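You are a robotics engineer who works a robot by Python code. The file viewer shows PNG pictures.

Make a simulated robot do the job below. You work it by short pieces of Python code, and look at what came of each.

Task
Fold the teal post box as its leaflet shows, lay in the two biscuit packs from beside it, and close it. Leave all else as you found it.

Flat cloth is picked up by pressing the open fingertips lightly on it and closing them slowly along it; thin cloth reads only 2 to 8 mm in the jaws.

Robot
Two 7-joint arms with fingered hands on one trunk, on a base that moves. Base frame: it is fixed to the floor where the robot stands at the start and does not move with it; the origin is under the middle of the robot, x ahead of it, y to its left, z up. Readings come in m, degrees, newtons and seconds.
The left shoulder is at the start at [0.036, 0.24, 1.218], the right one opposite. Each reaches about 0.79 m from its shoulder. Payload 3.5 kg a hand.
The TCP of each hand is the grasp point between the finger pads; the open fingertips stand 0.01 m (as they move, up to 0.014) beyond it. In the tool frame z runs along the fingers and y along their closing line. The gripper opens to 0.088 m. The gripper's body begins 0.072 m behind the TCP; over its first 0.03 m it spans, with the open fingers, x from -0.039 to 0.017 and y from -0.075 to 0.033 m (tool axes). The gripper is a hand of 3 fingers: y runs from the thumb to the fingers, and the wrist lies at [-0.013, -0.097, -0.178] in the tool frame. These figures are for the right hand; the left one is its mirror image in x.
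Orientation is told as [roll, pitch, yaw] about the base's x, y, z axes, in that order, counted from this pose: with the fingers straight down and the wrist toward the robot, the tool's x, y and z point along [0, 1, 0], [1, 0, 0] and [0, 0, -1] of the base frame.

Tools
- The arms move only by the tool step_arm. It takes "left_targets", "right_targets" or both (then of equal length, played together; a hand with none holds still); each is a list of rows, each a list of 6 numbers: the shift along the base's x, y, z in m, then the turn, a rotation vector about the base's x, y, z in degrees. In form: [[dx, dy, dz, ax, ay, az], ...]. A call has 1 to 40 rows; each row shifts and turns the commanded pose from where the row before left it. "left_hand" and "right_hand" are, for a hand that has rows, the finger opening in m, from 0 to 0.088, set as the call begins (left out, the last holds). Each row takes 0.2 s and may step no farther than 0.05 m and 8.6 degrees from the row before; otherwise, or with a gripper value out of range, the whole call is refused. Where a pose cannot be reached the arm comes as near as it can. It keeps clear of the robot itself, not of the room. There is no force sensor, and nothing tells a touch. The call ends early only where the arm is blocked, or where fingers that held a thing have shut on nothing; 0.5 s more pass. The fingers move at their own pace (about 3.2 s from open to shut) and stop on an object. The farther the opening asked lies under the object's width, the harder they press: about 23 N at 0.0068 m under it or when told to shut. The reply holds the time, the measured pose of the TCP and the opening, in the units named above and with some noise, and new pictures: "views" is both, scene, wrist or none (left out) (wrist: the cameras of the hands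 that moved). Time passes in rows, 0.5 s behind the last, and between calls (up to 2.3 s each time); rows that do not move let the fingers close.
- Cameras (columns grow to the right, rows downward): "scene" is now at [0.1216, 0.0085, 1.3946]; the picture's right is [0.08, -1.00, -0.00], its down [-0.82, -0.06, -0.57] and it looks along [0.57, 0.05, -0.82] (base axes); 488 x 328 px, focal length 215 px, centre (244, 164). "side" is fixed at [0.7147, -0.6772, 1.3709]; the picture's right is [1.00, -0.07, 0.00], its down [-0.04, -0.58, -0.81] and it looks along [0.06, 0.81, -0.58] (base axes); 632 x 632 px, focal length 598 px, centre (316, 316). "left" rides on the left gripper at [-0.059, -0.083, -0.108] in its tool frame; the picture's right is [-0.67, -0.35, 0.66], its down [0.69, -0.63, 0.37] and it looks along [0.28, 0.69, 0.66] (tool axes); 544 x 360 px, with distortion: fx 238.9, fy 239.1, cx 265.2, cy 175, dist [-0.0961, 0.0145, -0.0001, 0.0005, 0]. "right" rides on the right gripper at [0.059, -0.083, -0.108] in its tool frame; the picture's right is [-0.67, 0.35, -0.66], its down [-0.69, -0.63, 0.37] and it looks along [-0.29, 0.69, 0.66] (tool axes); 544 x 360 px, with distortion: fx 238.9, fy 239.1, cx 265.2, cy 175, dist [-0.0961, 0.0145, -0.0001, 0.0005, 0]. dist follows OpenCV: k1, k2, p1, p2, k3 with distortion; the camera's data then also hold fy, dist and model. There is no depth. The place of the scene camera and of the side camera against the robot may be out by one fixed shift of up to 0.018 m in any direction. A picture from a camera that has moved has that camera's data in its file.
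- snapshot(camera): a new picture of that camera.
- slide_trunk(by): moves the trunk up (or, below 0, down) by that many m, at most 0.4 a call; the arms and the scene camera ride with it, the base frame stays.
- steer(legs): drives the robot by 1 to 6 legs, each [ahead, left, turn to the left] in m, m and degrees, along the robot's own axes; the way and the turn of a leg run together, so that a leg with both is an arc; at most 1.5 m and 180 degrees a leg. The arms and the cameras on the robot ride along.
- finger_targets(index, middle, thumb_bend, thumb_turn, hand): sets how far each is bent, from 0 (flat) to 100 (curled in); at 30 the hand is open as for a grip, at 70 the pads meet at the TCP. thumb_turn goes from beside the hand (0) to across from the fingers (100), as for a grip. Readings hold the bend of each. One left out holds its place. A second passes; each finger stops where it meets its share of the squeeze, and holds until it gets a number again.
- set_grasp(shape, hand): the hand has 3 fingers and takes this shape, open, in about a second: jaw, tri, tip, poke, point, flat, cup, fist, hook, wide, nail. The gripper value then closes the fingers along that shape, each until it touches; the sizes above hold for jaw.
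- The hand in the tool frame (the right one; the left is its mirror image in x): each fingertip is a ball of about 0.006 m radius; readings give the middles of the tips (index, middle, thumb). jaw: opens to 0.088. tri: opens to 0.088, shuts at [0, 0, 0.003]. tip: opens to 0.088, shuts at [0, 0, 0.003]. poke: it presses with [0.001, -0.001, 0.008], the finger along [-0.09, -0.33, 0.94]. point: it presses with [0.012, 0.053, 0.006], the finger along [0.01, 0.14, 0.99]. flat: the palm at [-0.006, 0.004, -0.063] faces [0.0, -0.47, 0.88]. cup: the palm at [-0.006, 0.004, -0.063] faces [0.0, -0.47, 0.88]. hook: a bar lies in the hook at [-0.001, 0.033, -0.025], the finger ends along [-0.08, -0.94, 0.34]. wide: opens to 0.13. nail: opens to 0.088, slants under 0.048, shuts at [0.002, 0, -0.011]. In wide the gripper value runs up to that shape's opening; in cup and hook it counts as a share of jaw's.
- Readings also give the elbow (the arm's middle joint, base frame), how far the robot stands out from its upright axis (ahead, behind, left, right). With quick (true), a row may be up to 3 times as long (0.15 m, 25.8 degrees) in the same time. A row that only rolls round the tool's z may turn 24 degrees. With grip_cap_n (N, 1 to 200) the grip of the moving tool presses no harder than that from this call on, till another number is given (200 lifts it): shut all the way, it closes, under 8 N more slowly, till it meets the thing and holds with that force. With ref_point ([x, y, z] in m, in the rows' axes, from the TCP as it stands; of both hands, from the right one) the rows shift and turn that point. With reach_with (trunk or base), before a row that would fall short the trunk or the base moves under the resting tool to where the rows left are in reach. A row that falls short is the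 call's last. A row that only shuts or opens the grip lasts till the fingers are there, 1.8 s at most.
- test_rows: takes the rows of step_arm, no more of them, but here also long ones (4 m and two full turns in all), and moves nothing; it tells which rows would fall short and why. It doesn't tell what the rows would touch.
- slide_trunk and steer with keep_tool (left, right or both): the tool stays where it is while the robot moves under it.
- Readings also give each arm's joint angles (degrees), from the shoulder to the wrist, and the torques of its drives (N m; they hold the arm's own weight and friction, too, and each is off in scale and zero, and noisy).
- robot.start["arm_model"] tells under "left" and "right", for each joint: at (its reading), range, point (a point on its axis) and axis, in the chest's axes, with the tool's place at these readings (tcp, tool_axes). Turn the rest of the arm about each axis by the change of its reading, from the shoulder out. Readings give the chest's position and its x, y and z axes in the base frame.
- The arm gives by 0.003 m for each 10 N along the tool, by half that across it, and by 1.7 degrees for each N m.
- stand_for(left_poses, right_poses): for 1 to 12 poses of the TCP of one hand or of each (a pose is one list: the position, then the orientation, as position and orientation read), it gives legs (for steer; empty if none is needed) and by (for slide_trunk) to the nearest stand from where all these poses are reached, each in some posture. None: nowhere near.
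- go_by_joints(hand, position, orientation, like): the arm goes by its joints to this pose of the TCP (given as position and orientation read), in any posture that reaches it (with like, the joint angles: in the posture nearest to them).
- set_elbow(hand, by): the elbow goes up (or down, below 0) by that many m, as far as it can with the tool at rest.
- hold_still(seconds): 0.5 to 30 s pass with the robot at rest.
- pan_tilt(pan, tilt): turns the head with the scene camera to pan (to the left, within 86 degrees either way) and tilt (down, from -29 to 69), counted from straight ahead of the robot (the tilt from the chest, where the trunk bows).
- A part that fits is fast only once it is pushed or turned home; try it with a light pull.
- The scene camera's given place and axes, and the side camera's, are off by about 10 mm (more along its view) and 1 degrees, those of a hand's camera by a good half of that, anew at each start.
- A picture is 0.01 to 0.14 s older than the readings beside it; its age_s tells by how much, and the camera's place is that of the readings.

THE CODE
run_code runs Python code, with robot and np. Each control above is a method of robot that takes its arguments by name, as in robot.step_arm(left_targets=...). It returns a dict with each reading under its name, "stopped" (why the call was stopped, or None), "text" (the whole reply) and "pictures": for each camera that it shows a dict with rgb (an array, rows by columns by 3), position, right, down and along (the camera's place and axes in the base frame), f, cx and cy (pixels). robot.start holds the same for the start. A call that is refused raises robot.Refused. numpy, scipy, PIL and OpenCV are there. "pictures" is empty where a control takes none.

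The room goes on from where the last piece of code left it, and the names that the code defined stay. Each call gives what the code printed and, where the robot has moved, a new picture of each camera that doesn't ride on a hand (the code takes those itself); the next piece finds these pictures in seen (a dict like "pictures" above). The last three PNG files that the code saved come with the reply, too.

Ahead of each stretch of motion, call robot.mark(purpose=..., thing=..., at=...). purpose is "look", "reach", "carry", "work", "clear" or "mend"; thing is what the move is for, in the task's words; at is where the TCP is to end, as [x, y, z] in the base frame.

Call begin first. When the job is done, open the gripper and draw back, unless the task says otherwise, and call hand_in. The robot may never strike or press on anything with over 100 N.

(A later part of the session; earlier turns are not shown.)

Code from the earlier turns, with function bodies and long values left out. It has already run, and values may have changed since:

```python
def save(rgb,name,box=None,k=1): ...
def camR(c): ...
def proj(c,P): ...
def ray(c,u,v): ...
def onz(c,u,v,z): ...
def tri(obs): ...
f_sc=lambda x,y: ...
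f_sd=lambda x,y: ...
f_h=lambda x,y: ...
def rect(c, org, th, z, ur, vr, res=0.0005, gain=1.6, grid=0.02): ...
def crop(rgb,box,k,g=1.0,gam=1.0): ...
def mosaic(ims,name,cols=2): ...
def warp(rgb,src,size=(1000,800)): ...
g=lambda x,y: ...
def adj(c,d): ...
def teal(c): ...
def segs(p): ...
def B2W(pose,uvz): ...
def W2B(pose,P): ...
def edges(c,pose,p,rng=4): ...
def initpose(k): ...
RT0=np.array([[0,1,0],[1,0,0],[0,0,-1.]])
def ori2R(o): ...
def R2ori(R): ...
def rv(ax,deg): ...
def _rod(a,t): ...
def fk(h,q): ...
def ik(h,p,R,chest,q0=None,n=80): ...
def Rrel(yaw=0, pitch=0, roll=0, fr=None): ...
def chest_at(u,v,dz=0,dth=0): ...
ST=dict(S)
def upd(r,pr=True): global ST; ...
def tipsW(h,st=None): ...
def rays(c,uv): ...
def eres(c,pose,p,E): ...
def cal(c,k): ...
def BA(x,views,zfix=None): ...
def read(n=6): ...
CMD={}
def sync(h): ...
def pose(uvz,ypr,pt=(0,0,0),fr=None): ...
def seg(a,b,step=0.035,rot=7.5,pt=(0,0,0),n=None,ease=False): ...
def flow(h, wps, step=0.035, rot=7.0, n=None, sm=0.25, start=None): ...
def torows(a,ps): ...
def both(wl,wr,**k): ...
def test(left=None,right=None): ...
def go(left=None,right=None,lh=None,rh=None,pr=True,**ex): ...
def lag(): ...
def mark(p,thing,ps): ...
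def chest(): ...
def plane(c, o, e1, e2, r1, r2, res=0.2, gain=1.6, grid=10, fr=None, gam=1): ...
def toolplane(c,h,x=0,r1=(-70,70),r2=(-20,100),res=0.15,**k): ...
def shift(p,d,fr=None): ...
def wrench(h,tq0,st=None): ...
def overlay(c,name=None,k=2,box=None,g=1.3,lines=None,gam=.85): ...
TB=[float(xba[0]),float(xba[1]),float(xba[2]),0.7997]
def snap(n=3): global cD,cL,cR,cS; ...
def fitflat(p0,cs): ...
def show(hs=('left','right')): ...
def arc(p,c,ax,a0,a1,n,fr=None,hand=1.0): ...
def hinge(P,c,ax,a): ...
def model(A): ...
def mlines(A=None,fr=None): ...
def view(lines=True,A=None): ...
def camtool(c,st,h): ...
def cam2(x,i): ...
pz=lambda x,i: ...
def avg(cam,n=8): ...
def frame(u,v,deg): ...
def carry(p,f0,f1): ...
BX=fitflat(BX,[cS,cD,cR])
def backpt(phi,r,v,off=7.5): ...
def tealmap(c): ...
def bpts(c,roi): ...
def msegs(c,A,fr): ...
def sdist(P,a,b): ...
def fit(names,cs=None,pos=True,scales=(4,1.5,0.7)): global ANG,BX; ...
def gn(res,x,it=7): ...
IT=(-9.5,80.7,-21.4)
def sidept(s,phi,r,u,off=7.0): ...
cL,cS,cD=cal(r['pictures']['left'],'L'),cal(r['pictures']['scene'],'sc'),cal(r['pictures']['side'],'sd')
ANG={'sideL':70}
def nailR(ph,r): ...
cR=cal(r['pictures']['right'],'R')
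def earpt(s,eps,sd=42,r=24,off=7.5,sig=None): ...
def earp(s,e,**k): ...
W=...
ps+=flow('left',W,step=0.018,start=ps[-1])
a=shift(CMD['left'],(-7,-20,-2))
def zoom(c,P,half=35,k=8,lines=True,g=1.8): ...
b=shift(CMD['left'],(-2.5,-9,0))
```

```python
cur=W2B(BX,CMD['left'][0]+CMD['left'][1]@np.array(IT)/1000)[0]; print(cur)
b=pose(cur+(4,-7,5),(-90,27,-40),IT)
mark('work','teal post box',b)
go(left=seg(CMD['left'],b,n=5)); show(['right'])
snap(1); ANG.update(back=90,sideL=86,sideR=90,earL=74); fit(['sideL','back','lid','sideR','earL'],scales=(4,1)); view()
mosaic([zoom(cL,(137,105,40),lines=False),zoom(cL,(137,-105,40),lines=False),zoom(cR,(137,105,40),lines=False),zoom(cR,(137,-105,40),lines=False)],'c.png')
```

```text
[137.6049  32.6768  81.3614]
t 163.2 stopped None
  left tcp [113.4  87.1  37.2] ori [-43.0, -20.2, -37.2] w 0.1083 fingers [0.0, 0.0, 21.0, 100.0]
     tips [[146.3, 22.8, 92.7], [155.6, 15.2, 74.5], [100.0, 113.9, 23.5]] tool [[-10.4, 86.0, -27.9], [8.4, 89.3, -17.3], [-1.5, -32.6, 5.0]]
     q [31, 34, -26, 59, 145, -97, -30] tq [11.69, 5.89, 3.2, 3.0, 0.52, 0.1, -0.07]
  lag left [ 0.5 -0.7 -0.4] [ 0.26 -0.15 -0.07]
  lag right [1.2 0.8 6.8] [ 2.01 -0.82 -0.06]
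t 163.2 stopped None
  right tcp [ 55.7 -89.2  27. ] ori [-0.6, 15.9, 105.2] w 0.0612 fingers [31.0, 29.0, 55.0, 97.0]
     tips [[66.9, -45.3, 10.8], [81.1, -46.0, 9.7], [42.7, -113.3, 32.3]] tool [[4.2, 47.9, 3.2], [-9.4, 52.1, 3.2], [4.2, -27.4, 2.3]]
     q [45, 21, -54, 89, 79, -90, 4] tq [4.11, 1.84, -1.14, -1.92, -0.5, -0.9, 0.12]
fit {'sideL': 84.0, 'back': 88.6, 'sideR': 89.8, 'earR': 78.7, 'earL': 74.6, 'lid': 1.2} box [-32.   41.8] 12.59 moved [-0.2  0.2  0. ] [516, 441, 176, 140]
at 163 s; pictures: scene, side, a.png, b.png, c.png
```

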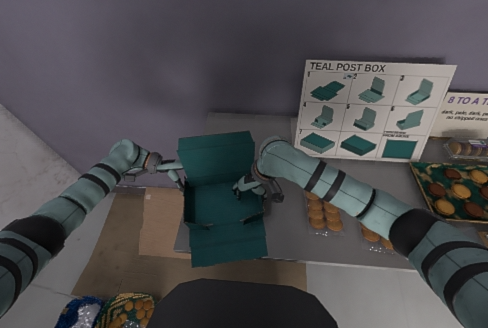

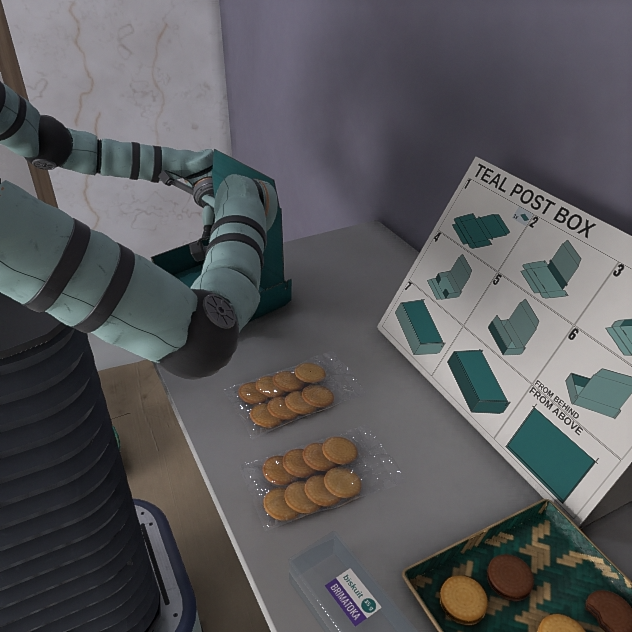

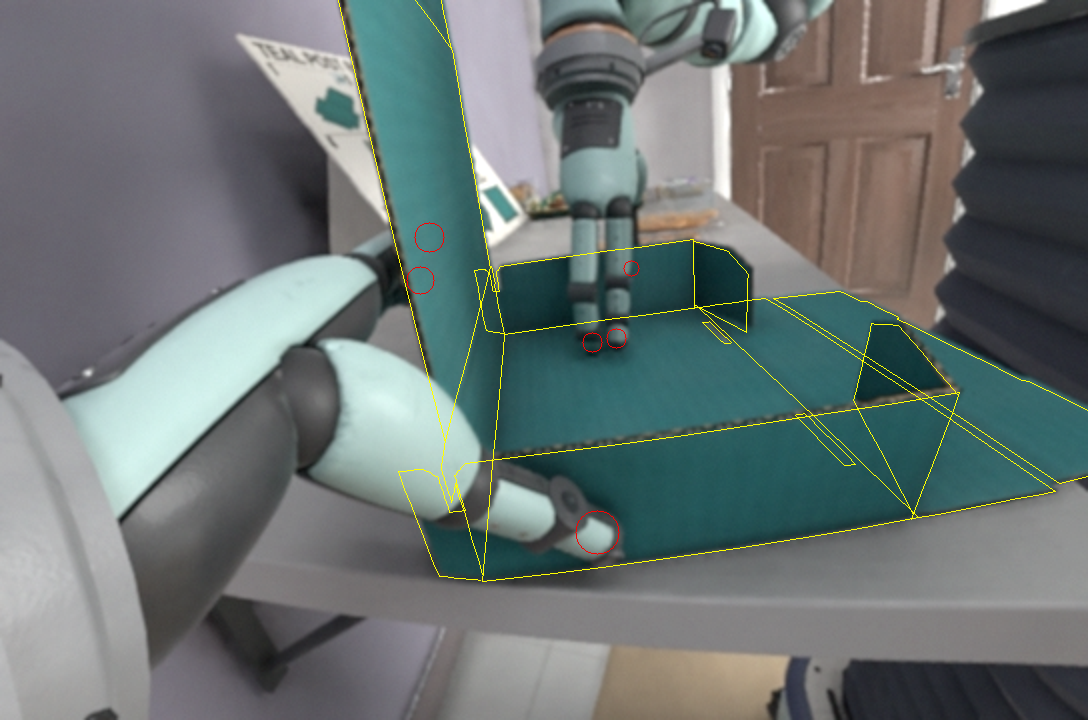

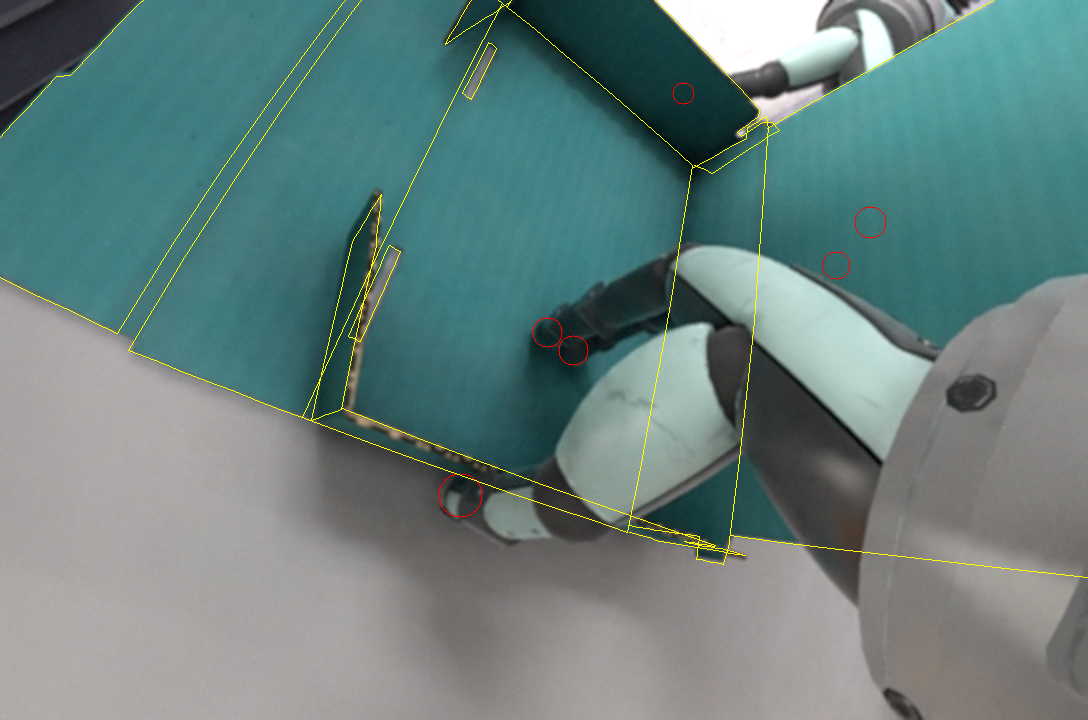

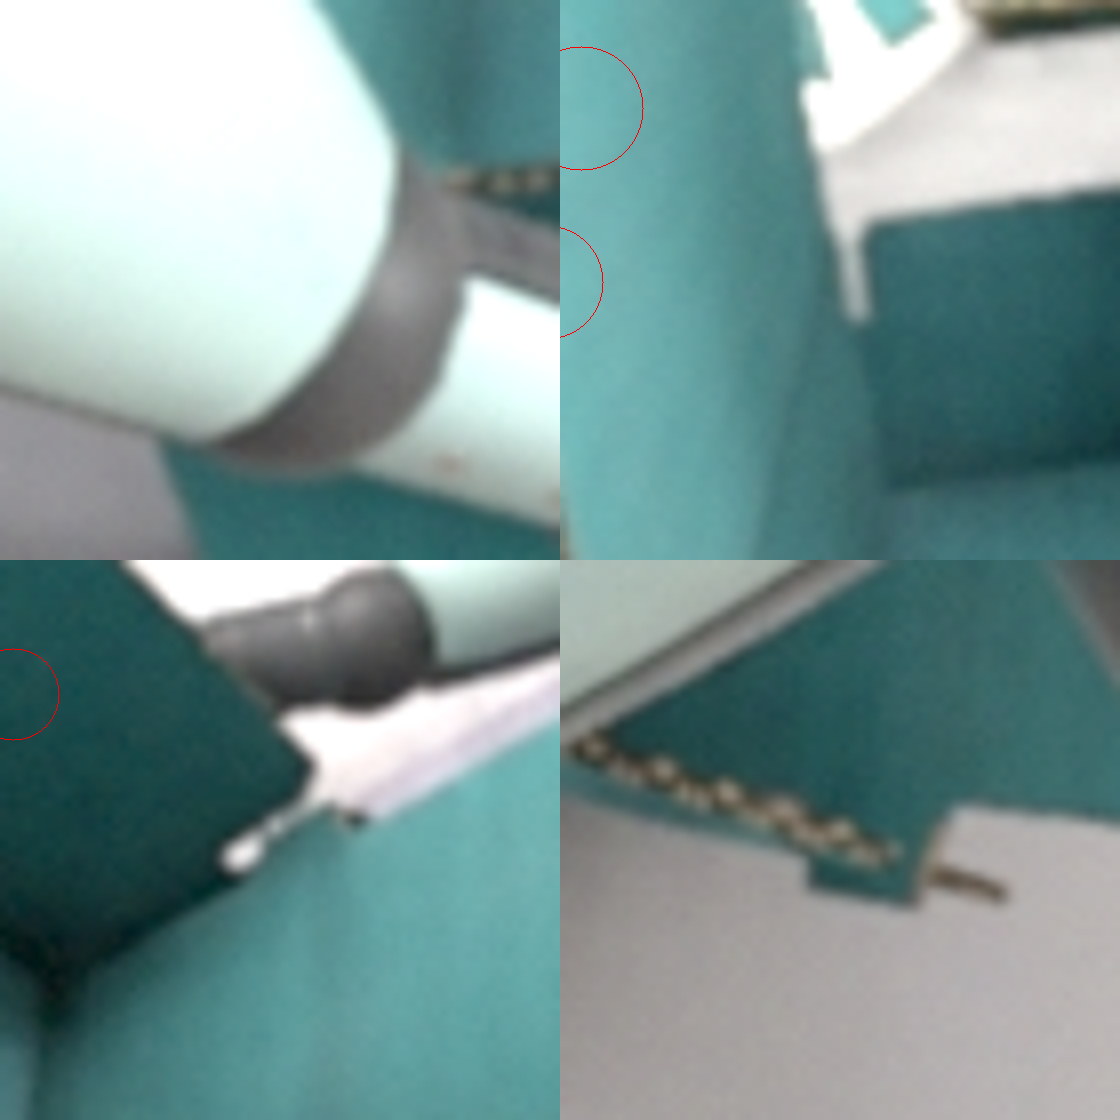

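```python
b=shift(CMD['left'],(-4,-5,3))
mark('work','teal post box',b)
go(left=seg(CMD['left'],b,n=4))
snap(1); ANG.update(back=90,sideL=88); fit(['sideL','back','lid','sideR','earL'],scales=(3,1)); overlay(cL,'a.png',2,lines=mlines())
mosaic([zoom(cL,(137,105,40),lines=False),zoom(cL,(137,-105,40),lines=False),zoom(cR,(137,105,40),lines=False),zoom(cR,(137,-105,40),lines=False)],'c.png')
```

```text
t 164.5 stopped None
  left tcp [109.   82.9  40.1] ori [-43.0, -20.2, -37.2] w 0.1066 fingers [0.0, 0.0, 20.0, 100.0]
     tips [[138.8, 19.9, 91.9], [151.1, 11.0, 77.4], [94.4, 113.7, 27.4]] tool [[-10.3, 82.8, -24.2], [8.4, 89.3, -17.3], [-3.0, -36.1, 3.2]]
     q [30, 35, -26, 62, 144, -96, -29] tq [11.81, 5.53, 3.21, 3.52, 0.62, 0.15, -0.05]
  lag left [-0.5  0.2 -0.5] [ 0.26 -0.15 -0.07]
  lag right [1.2 0.8 6.8] [ 2.02 -0.82  0.04]
fit {'sideL': 88.4, 'back': 91.3, 'sideR': 90.0, 'earR': 78.7, 'earL': 75.1, 'lid': 3.3} box [-31.5  41.3] 12.62 moved [ 0.4 -0.6  0. ] [547, 423, 171, 121]
at 165 s; pictures: scene, side, a.png, c.png
```

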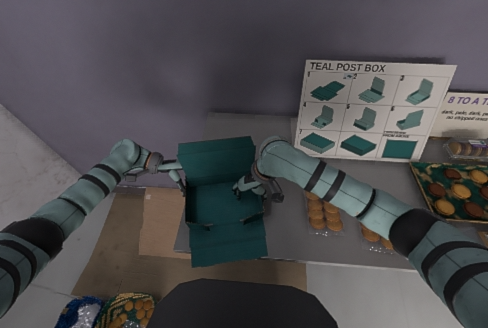

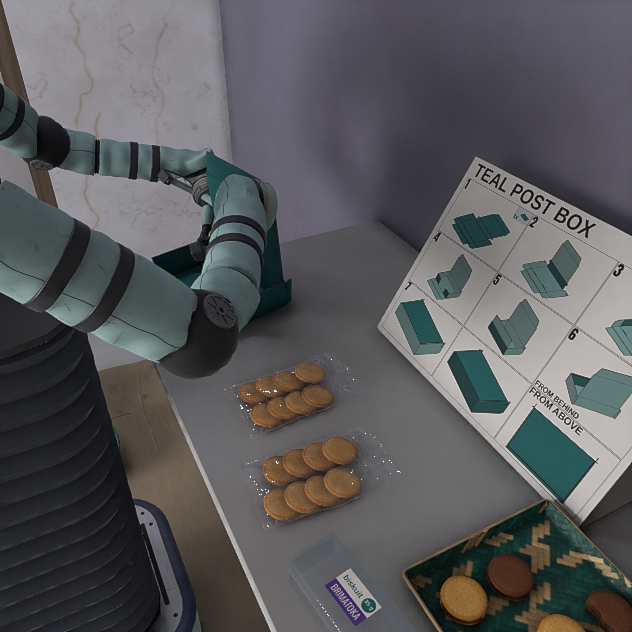

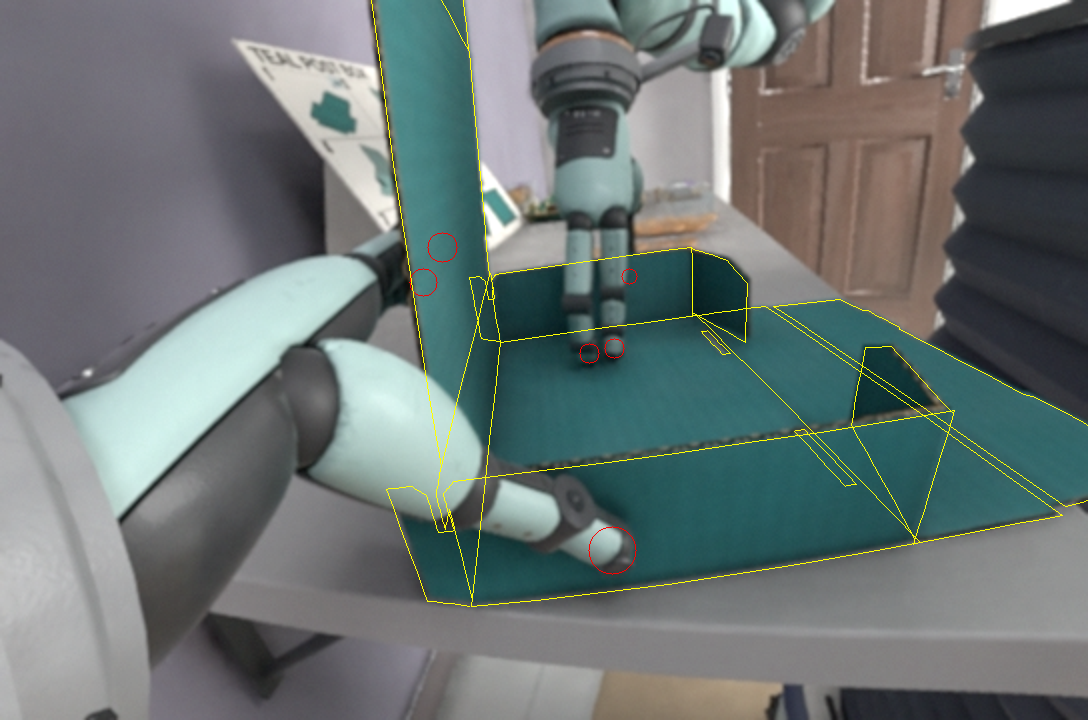

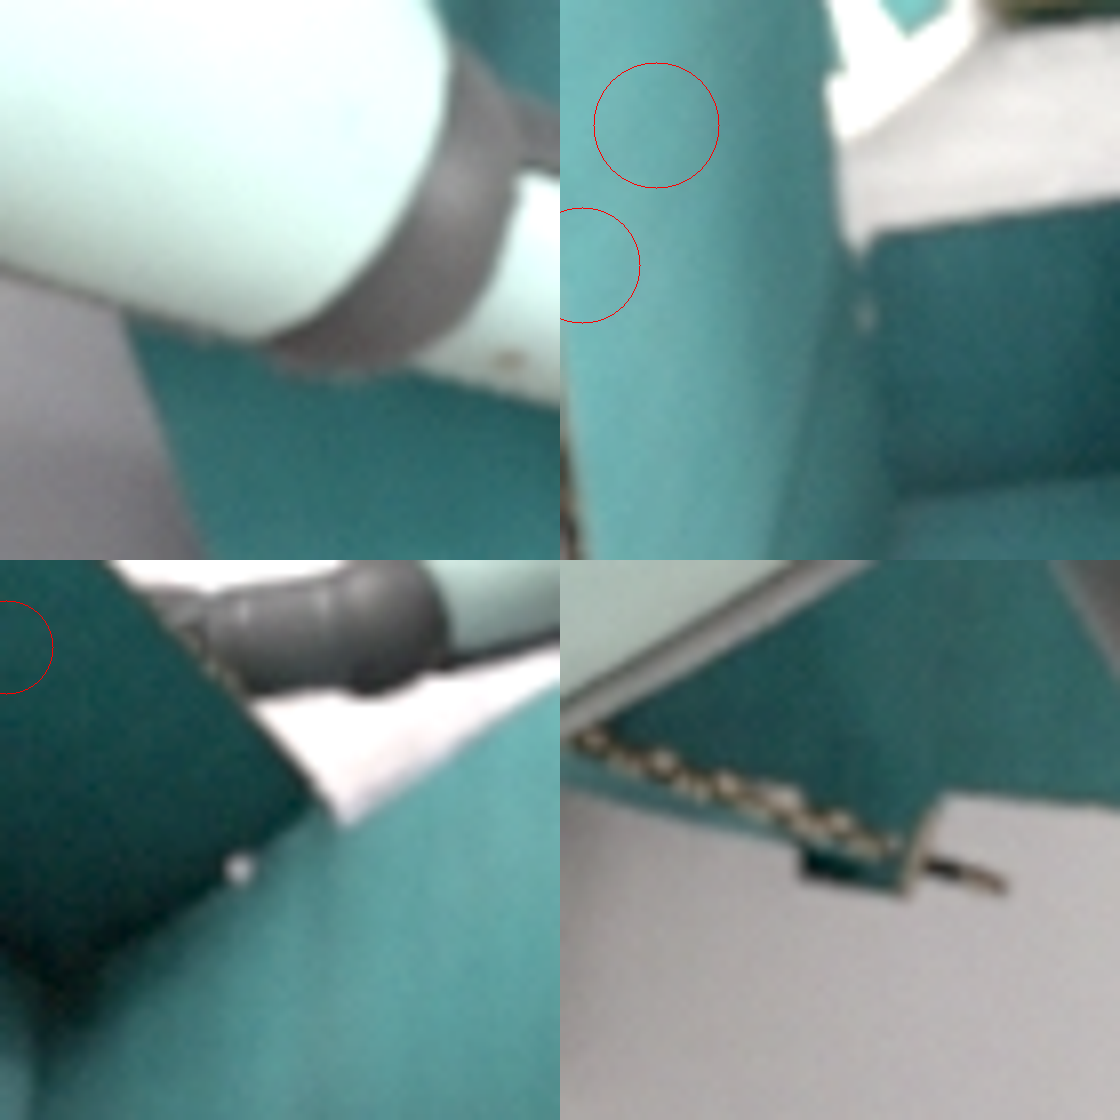

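```python
a=shift(CMD['left'],(4,-4,0)); a2=shift(a,(8,0,0)); b=shift(a2,(2,34,0))
mark('work','teal post box',a2)
r=go(left=seg(CMD['left'],a,n=2)+seg(a,a2,n=2),views='wrist'); c0=cal(r['pictures']['left'],'L')
mark('clear','teal post box',b)
go(left=seg(a2,b,n=6))
fit(['sideL','back','lid'],[c0],pos=True,scales=(2,1))
snap(1); fit(['sideL','back','lid','sideR','earL'],scales=(5,2,1)); overlay(cL,'a.png',2,lines=mlines())
mosaic([zoom(cL,(137,105,40),lines=False),zoom(cL,(137,-105,40),lines=False),zoom(cR,(137,105,40),lines=False),zoom(cR,(137,-105,40),lines=False)],'c.png')
```

```text
t 165.9 stopped None
  left tcp [118.8  78.2  40.5] ori [-42.8, -20.3, -37.3] w 0.1051 fingers [0.0, 0.0, 23.0, 97.0]
     tips [[144.9, 15.4, 87.9], [160.7, 6.3, 78.0], [97.8, 110.4, 31.4]] tool [[-10.0, 80.1, -19.2], [8.4, 89.3, -17.3], [-10.4, -37.9, 3.7]]
     q [32, 33, -26, 58, 144, -97, -29] tq [12.46, 6.12, 3.4, 3.87, 0.76, 0.33, 0.03]
  lag left [-2.  -1.4 -0.1] [ 0.27 -0.36 -0.1 ]
  lag right [1.2 0.9 6.8] [ 2.02 -0.82  0.04]
t 167.6 stopped None
  left tcp [122.8 112.5  40.7] ori [-42.9, -20.2, -37.1] w 0.1033 fingers [0.0, 0.0, 32.0, 100.0]
     tips [[150.3, 49.2, 88.9], [165.0, 40.6, 78.1], [105.3, 142.1, 29.9]] tool [[-9.8, 81.1, -20.3], [8.4, 89.3, -17.3], [-6.5, -35.2, 4.0]]
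     q [32, 36, -25, 56, 148, -101, -30] tq [11.96, 7.43, 3.48, 2.76, 0.61, 0.03, -0.04]
  lag left [-0.1 -0.7  0.1] [ 0.31 -0.23  0.07]
  lag right [1.1 0.7 6.8] [ 2.02 -0.82  0.04]
fit {'sideL': 92.5, 'back': 89.4, 'sideR': 90.0, 'earR': 78.7, 'earL': 75.1, 'lid': 0.5} box [-33.   40.9] 12.69 moved [-1.5 -0.   0.1] [504]
fit {'sideL': 89.5, 'back': 88.6, 'sideR': 90.0, 'earR': 78.7, 'earL': 74.2, 'lid': 0.8} box [-31.8  41.2] 12.63 moved [ 1.3  0.1 -0.1] [357, 438, 179, 141]
at 168 s; pictures: scene, side, a.png, c.png
```

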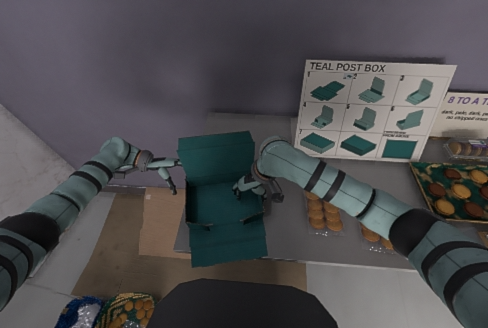

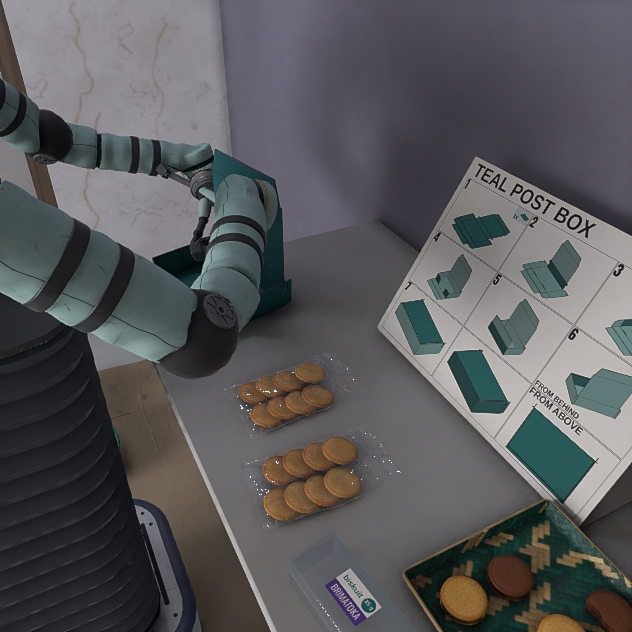

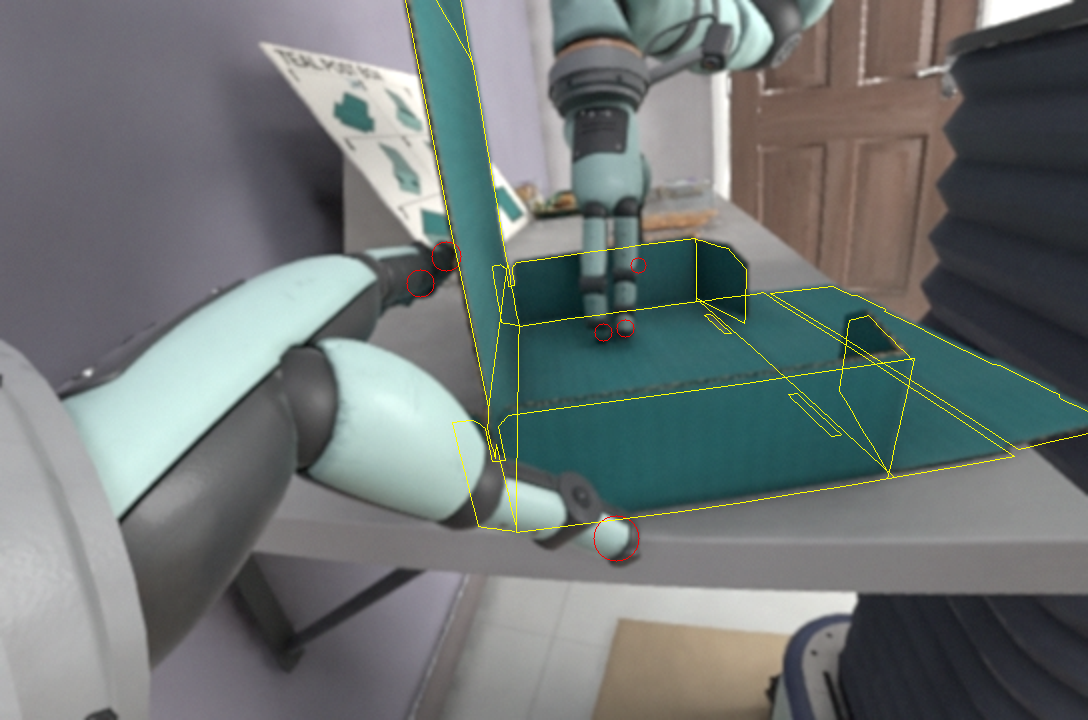

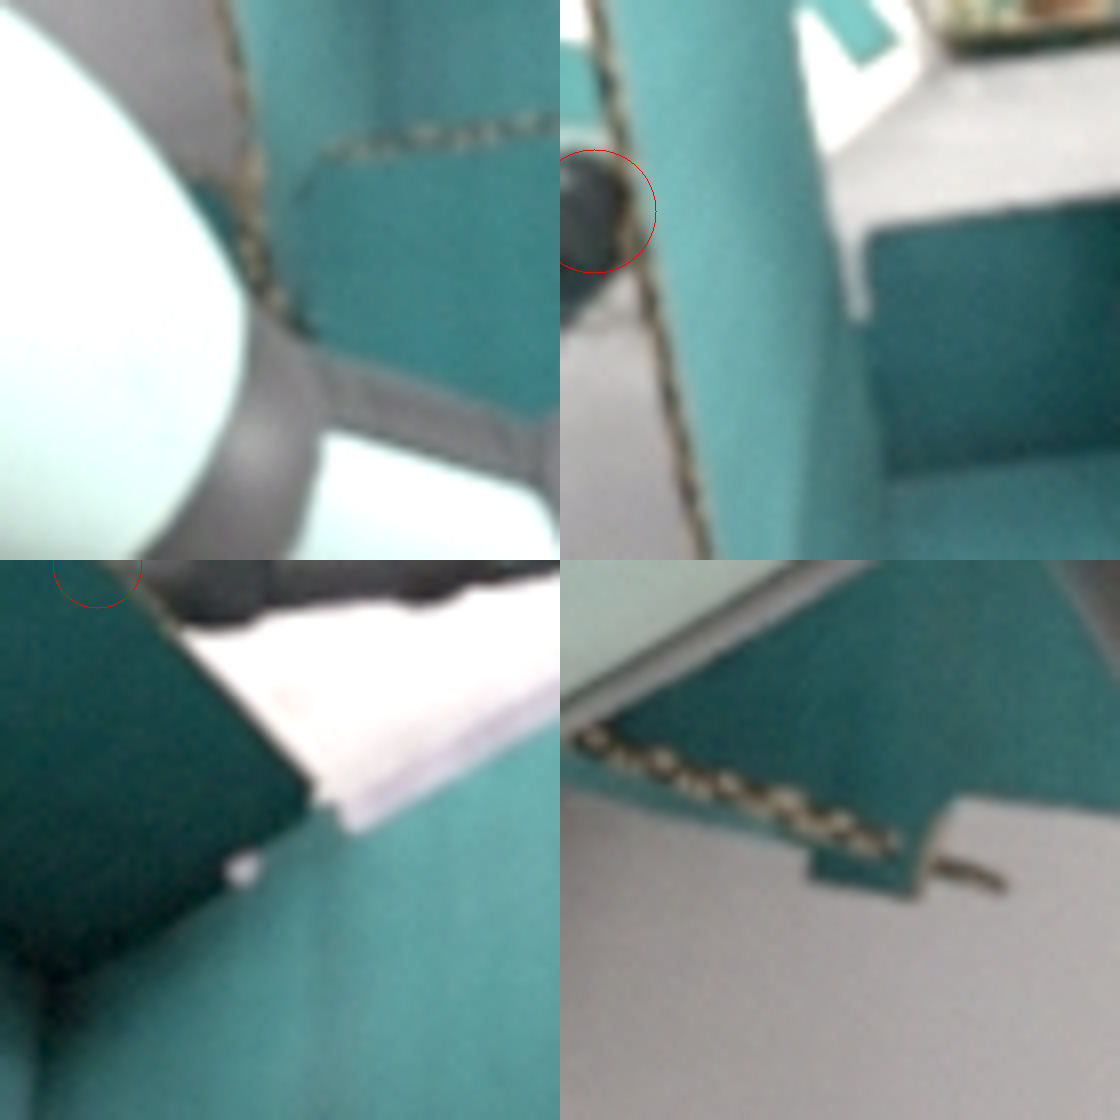

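```python
def Rw(Rb,fr=None): return rv([0,0,1],np.degrees((fr or BX)[2]))@Rb
def shake(e,p,ro=-90): return Rw(rv([0,1,0],-e)@rv([1,0,0],ro)@rv([0,1,0],-p)@RT0)
FM=(1.7,45,3)
s0=pose((-24,135,29),shake(29,10),FM)
ps=flow('left',[shift(CMD['left'],(2,75,0)),pose((50,165,55),shake(12,5,-75),FM),s0],step=0.036); test(left=ps)
mark('reach','teal post box',s0)
go(left=ps,right=[CMD['right']],lh=0.078,rh=0.088)
snap(1); fit(['sideL','back','lid','sideR','earL','earR'],scales=(5,2,1)); view()
```

```text
20 rows: every row is in reach
left fingertips at the last pose, as now bent (base frame): [[0.454, 0.295, 0.854], [0.468, 0.303, 0.842], [0.401, 0.205, 0.797]]
t 172.1 stopped None
  left tcp [-65.3 129.3   8.2] ori [-95.3, -28.4, 46.2] w 0.08 jaw [34.0, 35.0, 34.0, 98.0]
     tips [[-28.5, 132.5, 33.4], [-21.4, 133.0, 22.1], [-104.0, 118.3, -12.9]] tool [[-4.3, 44.3, 4.5], [9.0, 45.1, 4.1], [-0.2, -45.3, 3.2]]
     q [-23, -1, 10, 76, 164, -94, -42] tq [-0.97, 0.86, 0.63, 3.27, 0.35, -0.2, -0.04]
  right tcp [ 55.2 -89.4  24.8] ori [-0.5, 16.1, 105.2] w 0.0873 jaw [30.0, 30.0, 30.0, 97.0]
     tips [[66.2, -45.1, 8.2], [79.8, -47.9, 8.6], [39.2, -135.0, 38.0]] tool [[4.6, 48.3, 3.3], [-9.1, 50.0, 2.5], [-0.3, -50.1, 0.7]]
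     q [46, 21, -54, 89, 79, -90, 4] tq [4.53, 2.58, -0.85, -0.95, -0.27, -0.83, 0.13]
  lag left [-1.  -1.1 -0.5] [ 0.11  0.18 -0.02]
  lag right [0.8 0.2 4.6] [ 1.83 -0.7  -0.09]
fit {'sideL': 55.0, 'back': 88.7, 'sideR': 89.8, 'earR': 78.3, 'earL': 70.3, 'lid': -0.9} box [-33.2  37.4] 13.46 moved [-2.3 -3.4  0.8] [245, 452, 180, 169]
at 172 s; pictures: scene, side, a.png, b.png, c.png
```

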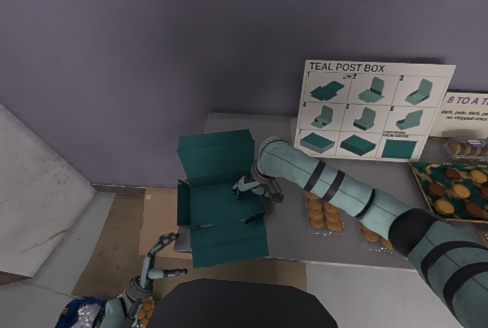

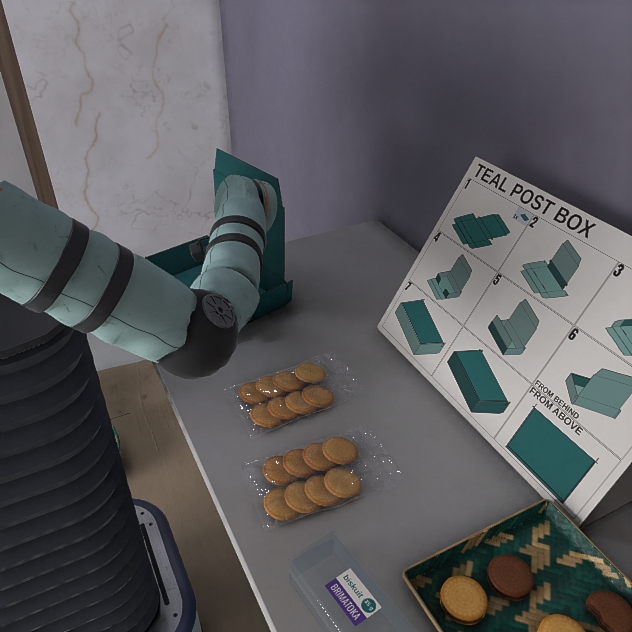

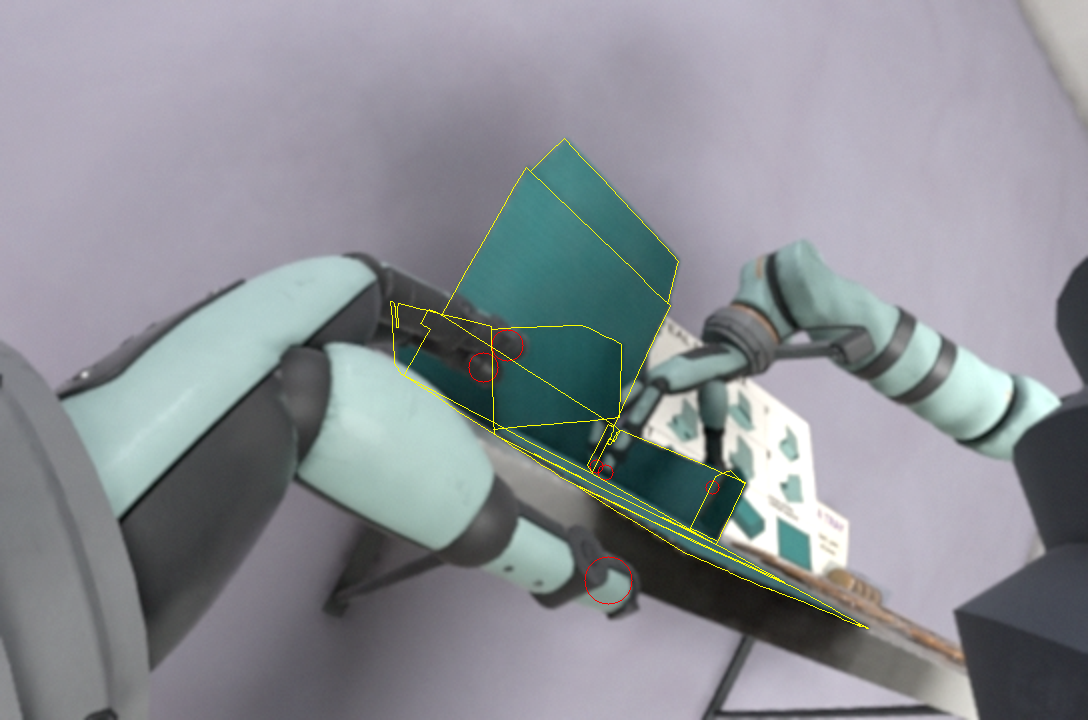

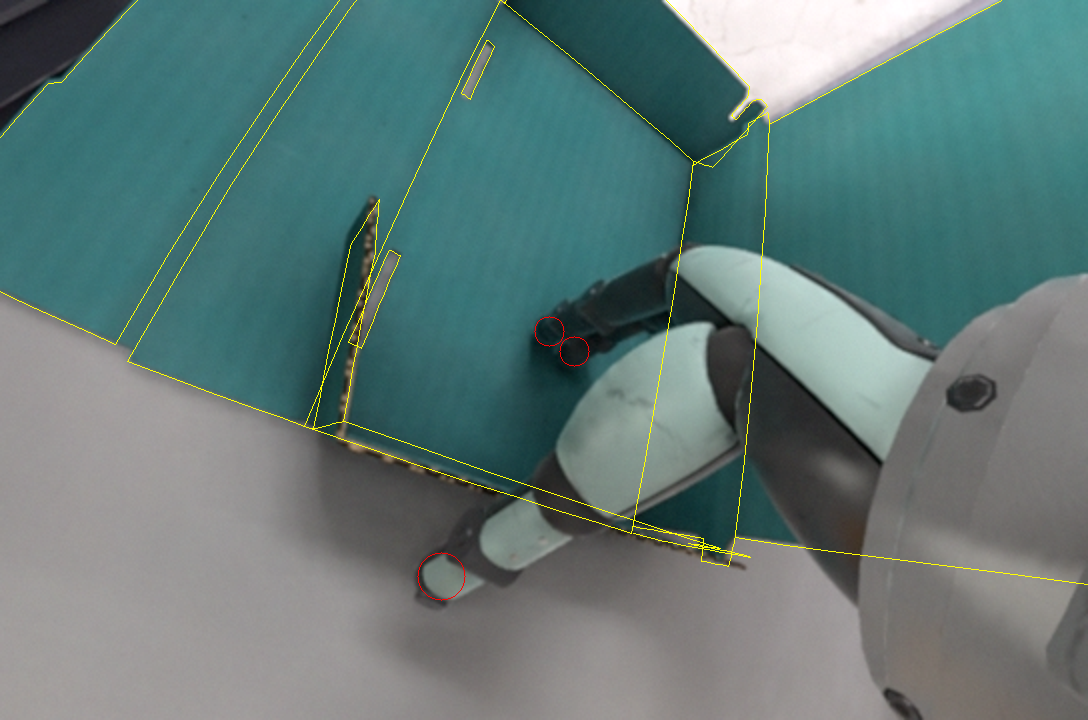

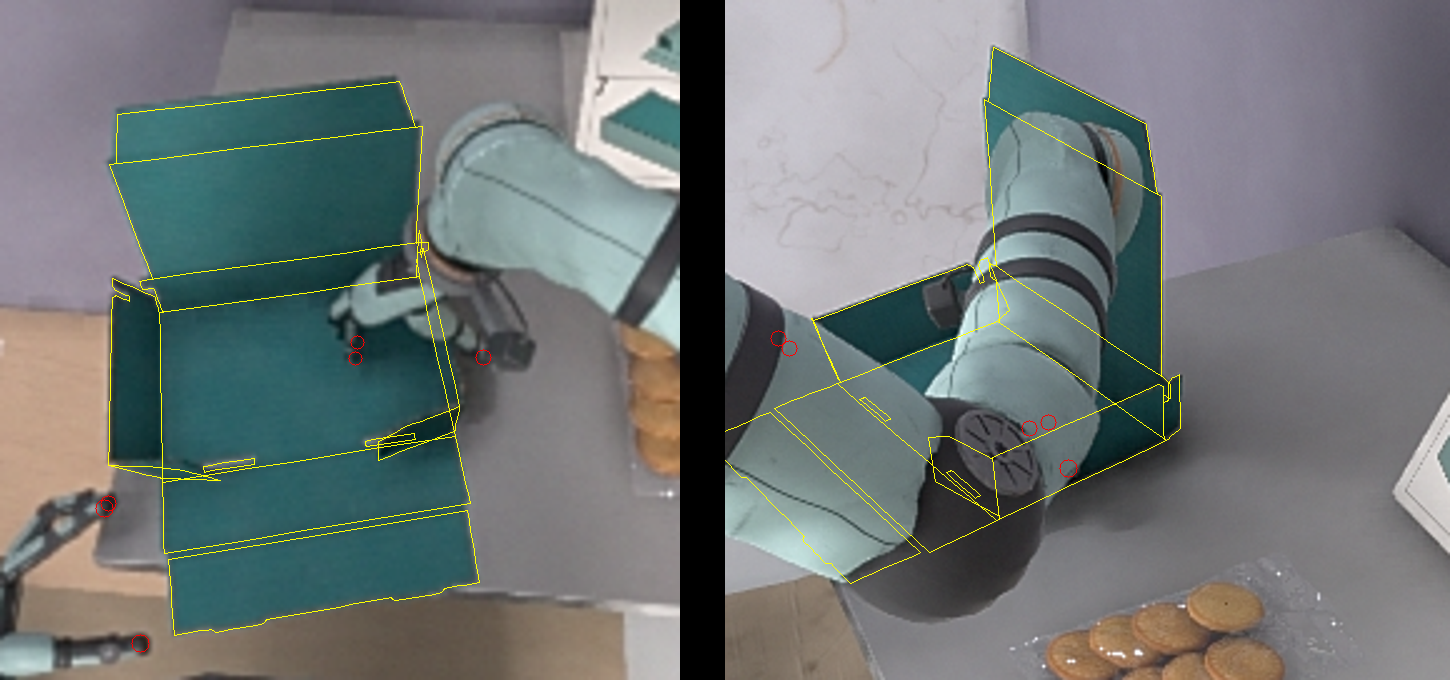

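```python
snap(3); c0=cR
upd(robot.hold_still(seconds=1.5),False)
snap(3)
mosaic([crop(c['rgb'],b,8,1.8,.7) for c in (c0,cR) for b in ((310,245,390,300),(145,195,225,250))],'a.png')
for c in (c0,cR):
    pr=c['rgb'][205:245,195:225,0].mean(1); print(pr.round(0))
```

```text
[24. 24. 23. 23. 23. 23. 23. 22. 22. 22. 22. 22. 22. 21. 21. 21. 21. 20. 20. 21. 22. 25. 29. 33. 35. 34. 31. 32. 38. 43. 39. 31. 30. 35. 37. 36. 36. 36. 37.
 38.]
[23. 22. 22. 22. 22. 22. 22. 21. 21. 21. 21. 21. 20. 20. 20. 20. 20. 19. 19. 19. 21. 23. 26. 30. 33. 33. 31. 31. 36. 42. 40. 32. 29. 32. 35. 34. 34. 35. 35.
 36.]
at 174 s; pictures: scene, side, a.png
```

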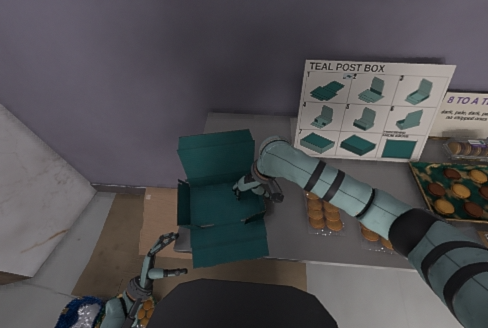

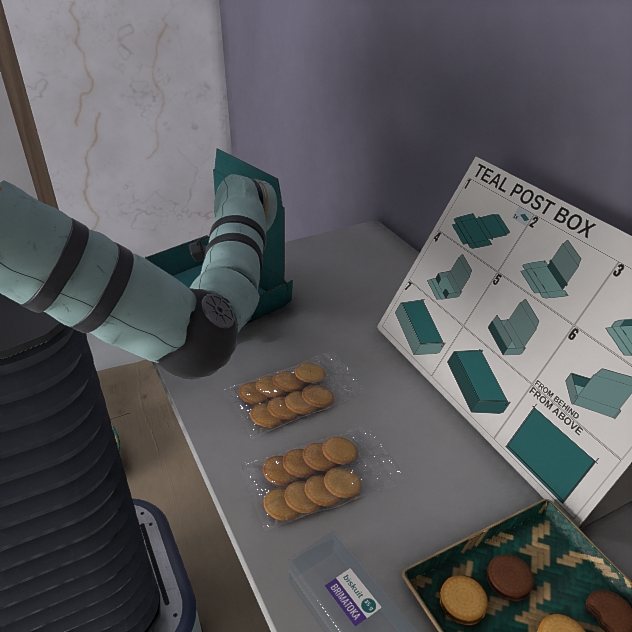

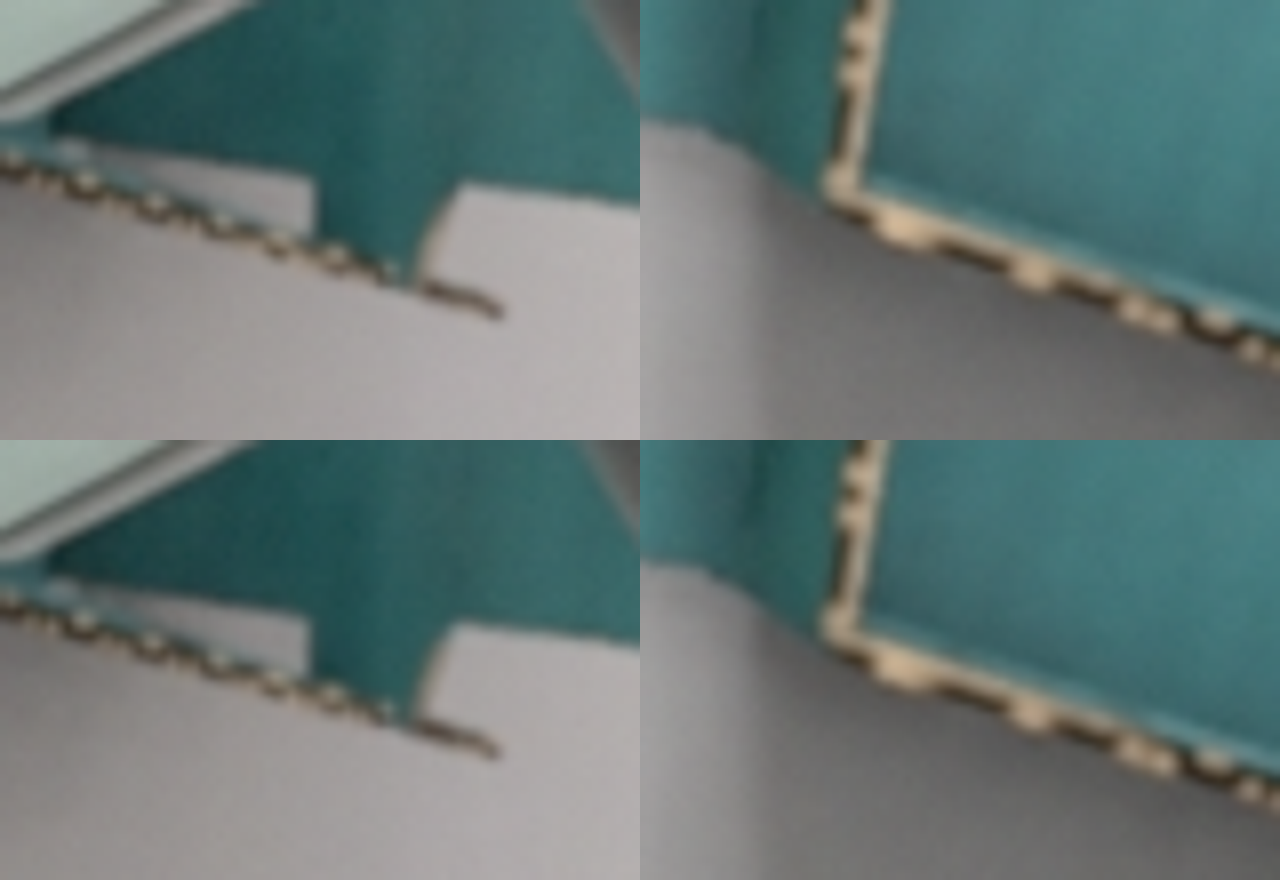

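```python
mark('work','teal post box',CMD['right'])
upd(robot.finger_targets(thumb_bend=52,hand='right'))
T78=(-0.2,-45.3,3.2)
cands=[pose((-85,82,-9),shake(62,10),T78),pose((-85,82,-9),shake(50,15,-75),T78),pose((-12,80,45),shake(62,15,-80),T78),pose((35,112,33),shake(62,15,-80),T78),pose((35,112,33),(-85,50,0),T78),
 pose((-8,25,88),(-20,45,0),(2,31,3)),pose((36,25,58),(-15,35,0),(2,28,3)),pose((2,25,24),(-10,0,0)),pose((2,58,24),(0,0,0)),pose((2,-50,24),(-15,0,0))]
for u,v in [(-365,-22),(-450,-10),(-450,20)]:
    ch=chest_at(u,v); print(u,v); q=ST['left_joint angles']
    for p in cands:
        q,e,P=ik('left',*p,ch,q); print('   ',np.round(q).astype(int),'%.3f'%e,'elb',W2B(TB,P[3])[0].astype(int)-[u,v,0],'wr',W2B(TB,P[5])[0].astype(int)-[u,v,0])
    q,e,P=ik('right',*CMD['right'],ch,ST['right_joint angles']); print('  R',np.round(q).astype(int),'%.3f'%e)
```

```text
t 174.8 stopped None
  left tcp [-61.7 132.3   7.7] ori [-95.2, -28.5, 46.2] w 0.08 jaw [34.0, 35.0, 34.0, 98.0]
     tips [[-24.9, 134.9, 33.0], [-17.8, 135.4, 21.7], [-100.5, 121.9, -13.5]] tool [[-4.3, 44.3, 4.5], [9.0, 45.1, 4.1], [-0.2, -45.3, 3.2]]
     q [-23, -1, 10, 76, 164, -94, -42] tq [-0.9, 0.96, 0.58, 3.52, 0.32, -0.24, -0.06]
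  right tcp [ 56.6 -88.4  25.1] ori [-0.6, 16.0, 105.2] w 0.0568 fingers [30.0, 29.0, 55.0, 97.0]
     tips [[68.3, -44.2, 8.6], [82.9, -46.2, 8.0], [45.5, -107.5, 29.0]] tool [[4.6, 48.3, 3.3], [-9.8, 51.6, 3.1], [3.7, -22.0, 2.2]]
     q [45, 21, -54, 89, 79, -89, 4] tq [4.59, 0.1, -1.27, -0.96, -0.04, -0.52, 0.23]
-365 -22
    [  -9  -13   29   65  162 -140  -37] 0.064 elb [ -9 186 123] wr [161 281 -88]
    [ -19  -21   29   78  159 -114  -53] 0.000 elb [-52 142 143] wr [111 254 -64]
    [  -7  -18   30   80  162 -116  -48] 0.000 elb [  0 160 127] wr [207 277 -33]
    [   4  -14   43   69  162 -122  -42] 0.001 elb [ 53 185 121] wr [245 319 -45]
    [   3  -11   31  100  126 -129  -40] 0.000 elb [ 50 198 119] wr [298 343 109]
    [ -53  -21  -24  122   98  -18 -117] 0.000 elb [-165   97  227] wr [103 117 125]
    [-41 -21 -23 120   5 -14 -27] 0.011 elb [-130  107  193] wr [151 112 130]
    [-21 -21 -25 122  -8 -81  30] 0.000 elb [-51 118 152] wr [231  91 201]
    [-23 -21 -23 124 -13 -81  37] 0.000 elb [-60 118 155] wr [223 106 201]
    [-12 -21 -32 112 -12 -84  39] 0.000 elb [-18 117 145] wr [249  26 201]
  R [ 46  21 -54  88  80 -91   5] 0.000
-450 -10
    [   9  -15   44   53  162 -140  -38] 0.004 elb [ 76 180 124] wr [250 265 -87]
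    [  -6  -21   33   71  150 -106  -58] 0.000 elb [  9 146 131] wr [196 242 -64]
    [   7  -14   32   67  157 -108  -56] 0.000 elb [ 68 177 124] wr [292 265 -33]
    [  16   -5   35   52  162 -112  -57] 0.000 elb [116 223 127] wr [330 307 -45]
    [  13    2   19   84  120 -105  -54] 0.000 elb [106 255 124] wr [383 331 109]
    [-32 -21 -20 115  42 -10 -64] 0.006 elb [-97 115 171] wr [186 107 123]
    [-19 -21 -17 110 -21 -23   9] 0.001 elb [-45 121 149] wr [240  97 133]
    [  0 -21 -15 108  -5 -85  35] 0.000 elb [ 39 124 138] wr [316  79 201]
    [ -2 -21 -14 111  -9 -86  43] 0.000 elb [ 30 125 138] wr [308  94 201]
    [  8 -21 -21  97  -6 -86  43] 0.000 elb [ 73 119 143] wr [334  14 201]
  R [ 54  16 -50  65  85 -87 -12] 0.000
-450 20
    [   6  -14   33   53  162 -130  -49] 0.000 elb [ 64 178 123] wr [250 235 -87]
    [  -8  -21   25   71  151 -100  -65] 0.000 elb [ -1 143 133] wr [196 212 -64]
    [   5  -15   25   67  157 -103  -63] 0.000 elb [ 60 173 124] wr [292 235 -33]
    [  14   -7   30   53  162 -108  -62] 0.000 elb [109 212 126] wr [330 277 -45]
    [ 11   2  13  86 117 -98 -57] 0.000 elb [100 253 123] wr [383 301 109]
    [-33 -21 -24 112  38  -6 -65] 0.020 elb [-100  112  174] wr [180  84 116]
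    [-18 -21 -22 107 -37 -24  25] 0.002 elb [-42 120 149] wr [240  67 133]
    [  1 -21 -19 105  -7 -86  41] 0.000 elb [ 45 122 139] wr [316  49 201]
    [ -1 -21 -18 108 -11 -88  49] 0.000 elb [ 34 123 139] wr [308  64 201]
    [ 11 -21 -25  92  -7 -87  50] 0.000 elb [ 86 117 146] wr [334 -16 201]
  R [ 52  20 -49  68  86 -88 -13] 0.000
at 175 s; pictures: scene, side
```

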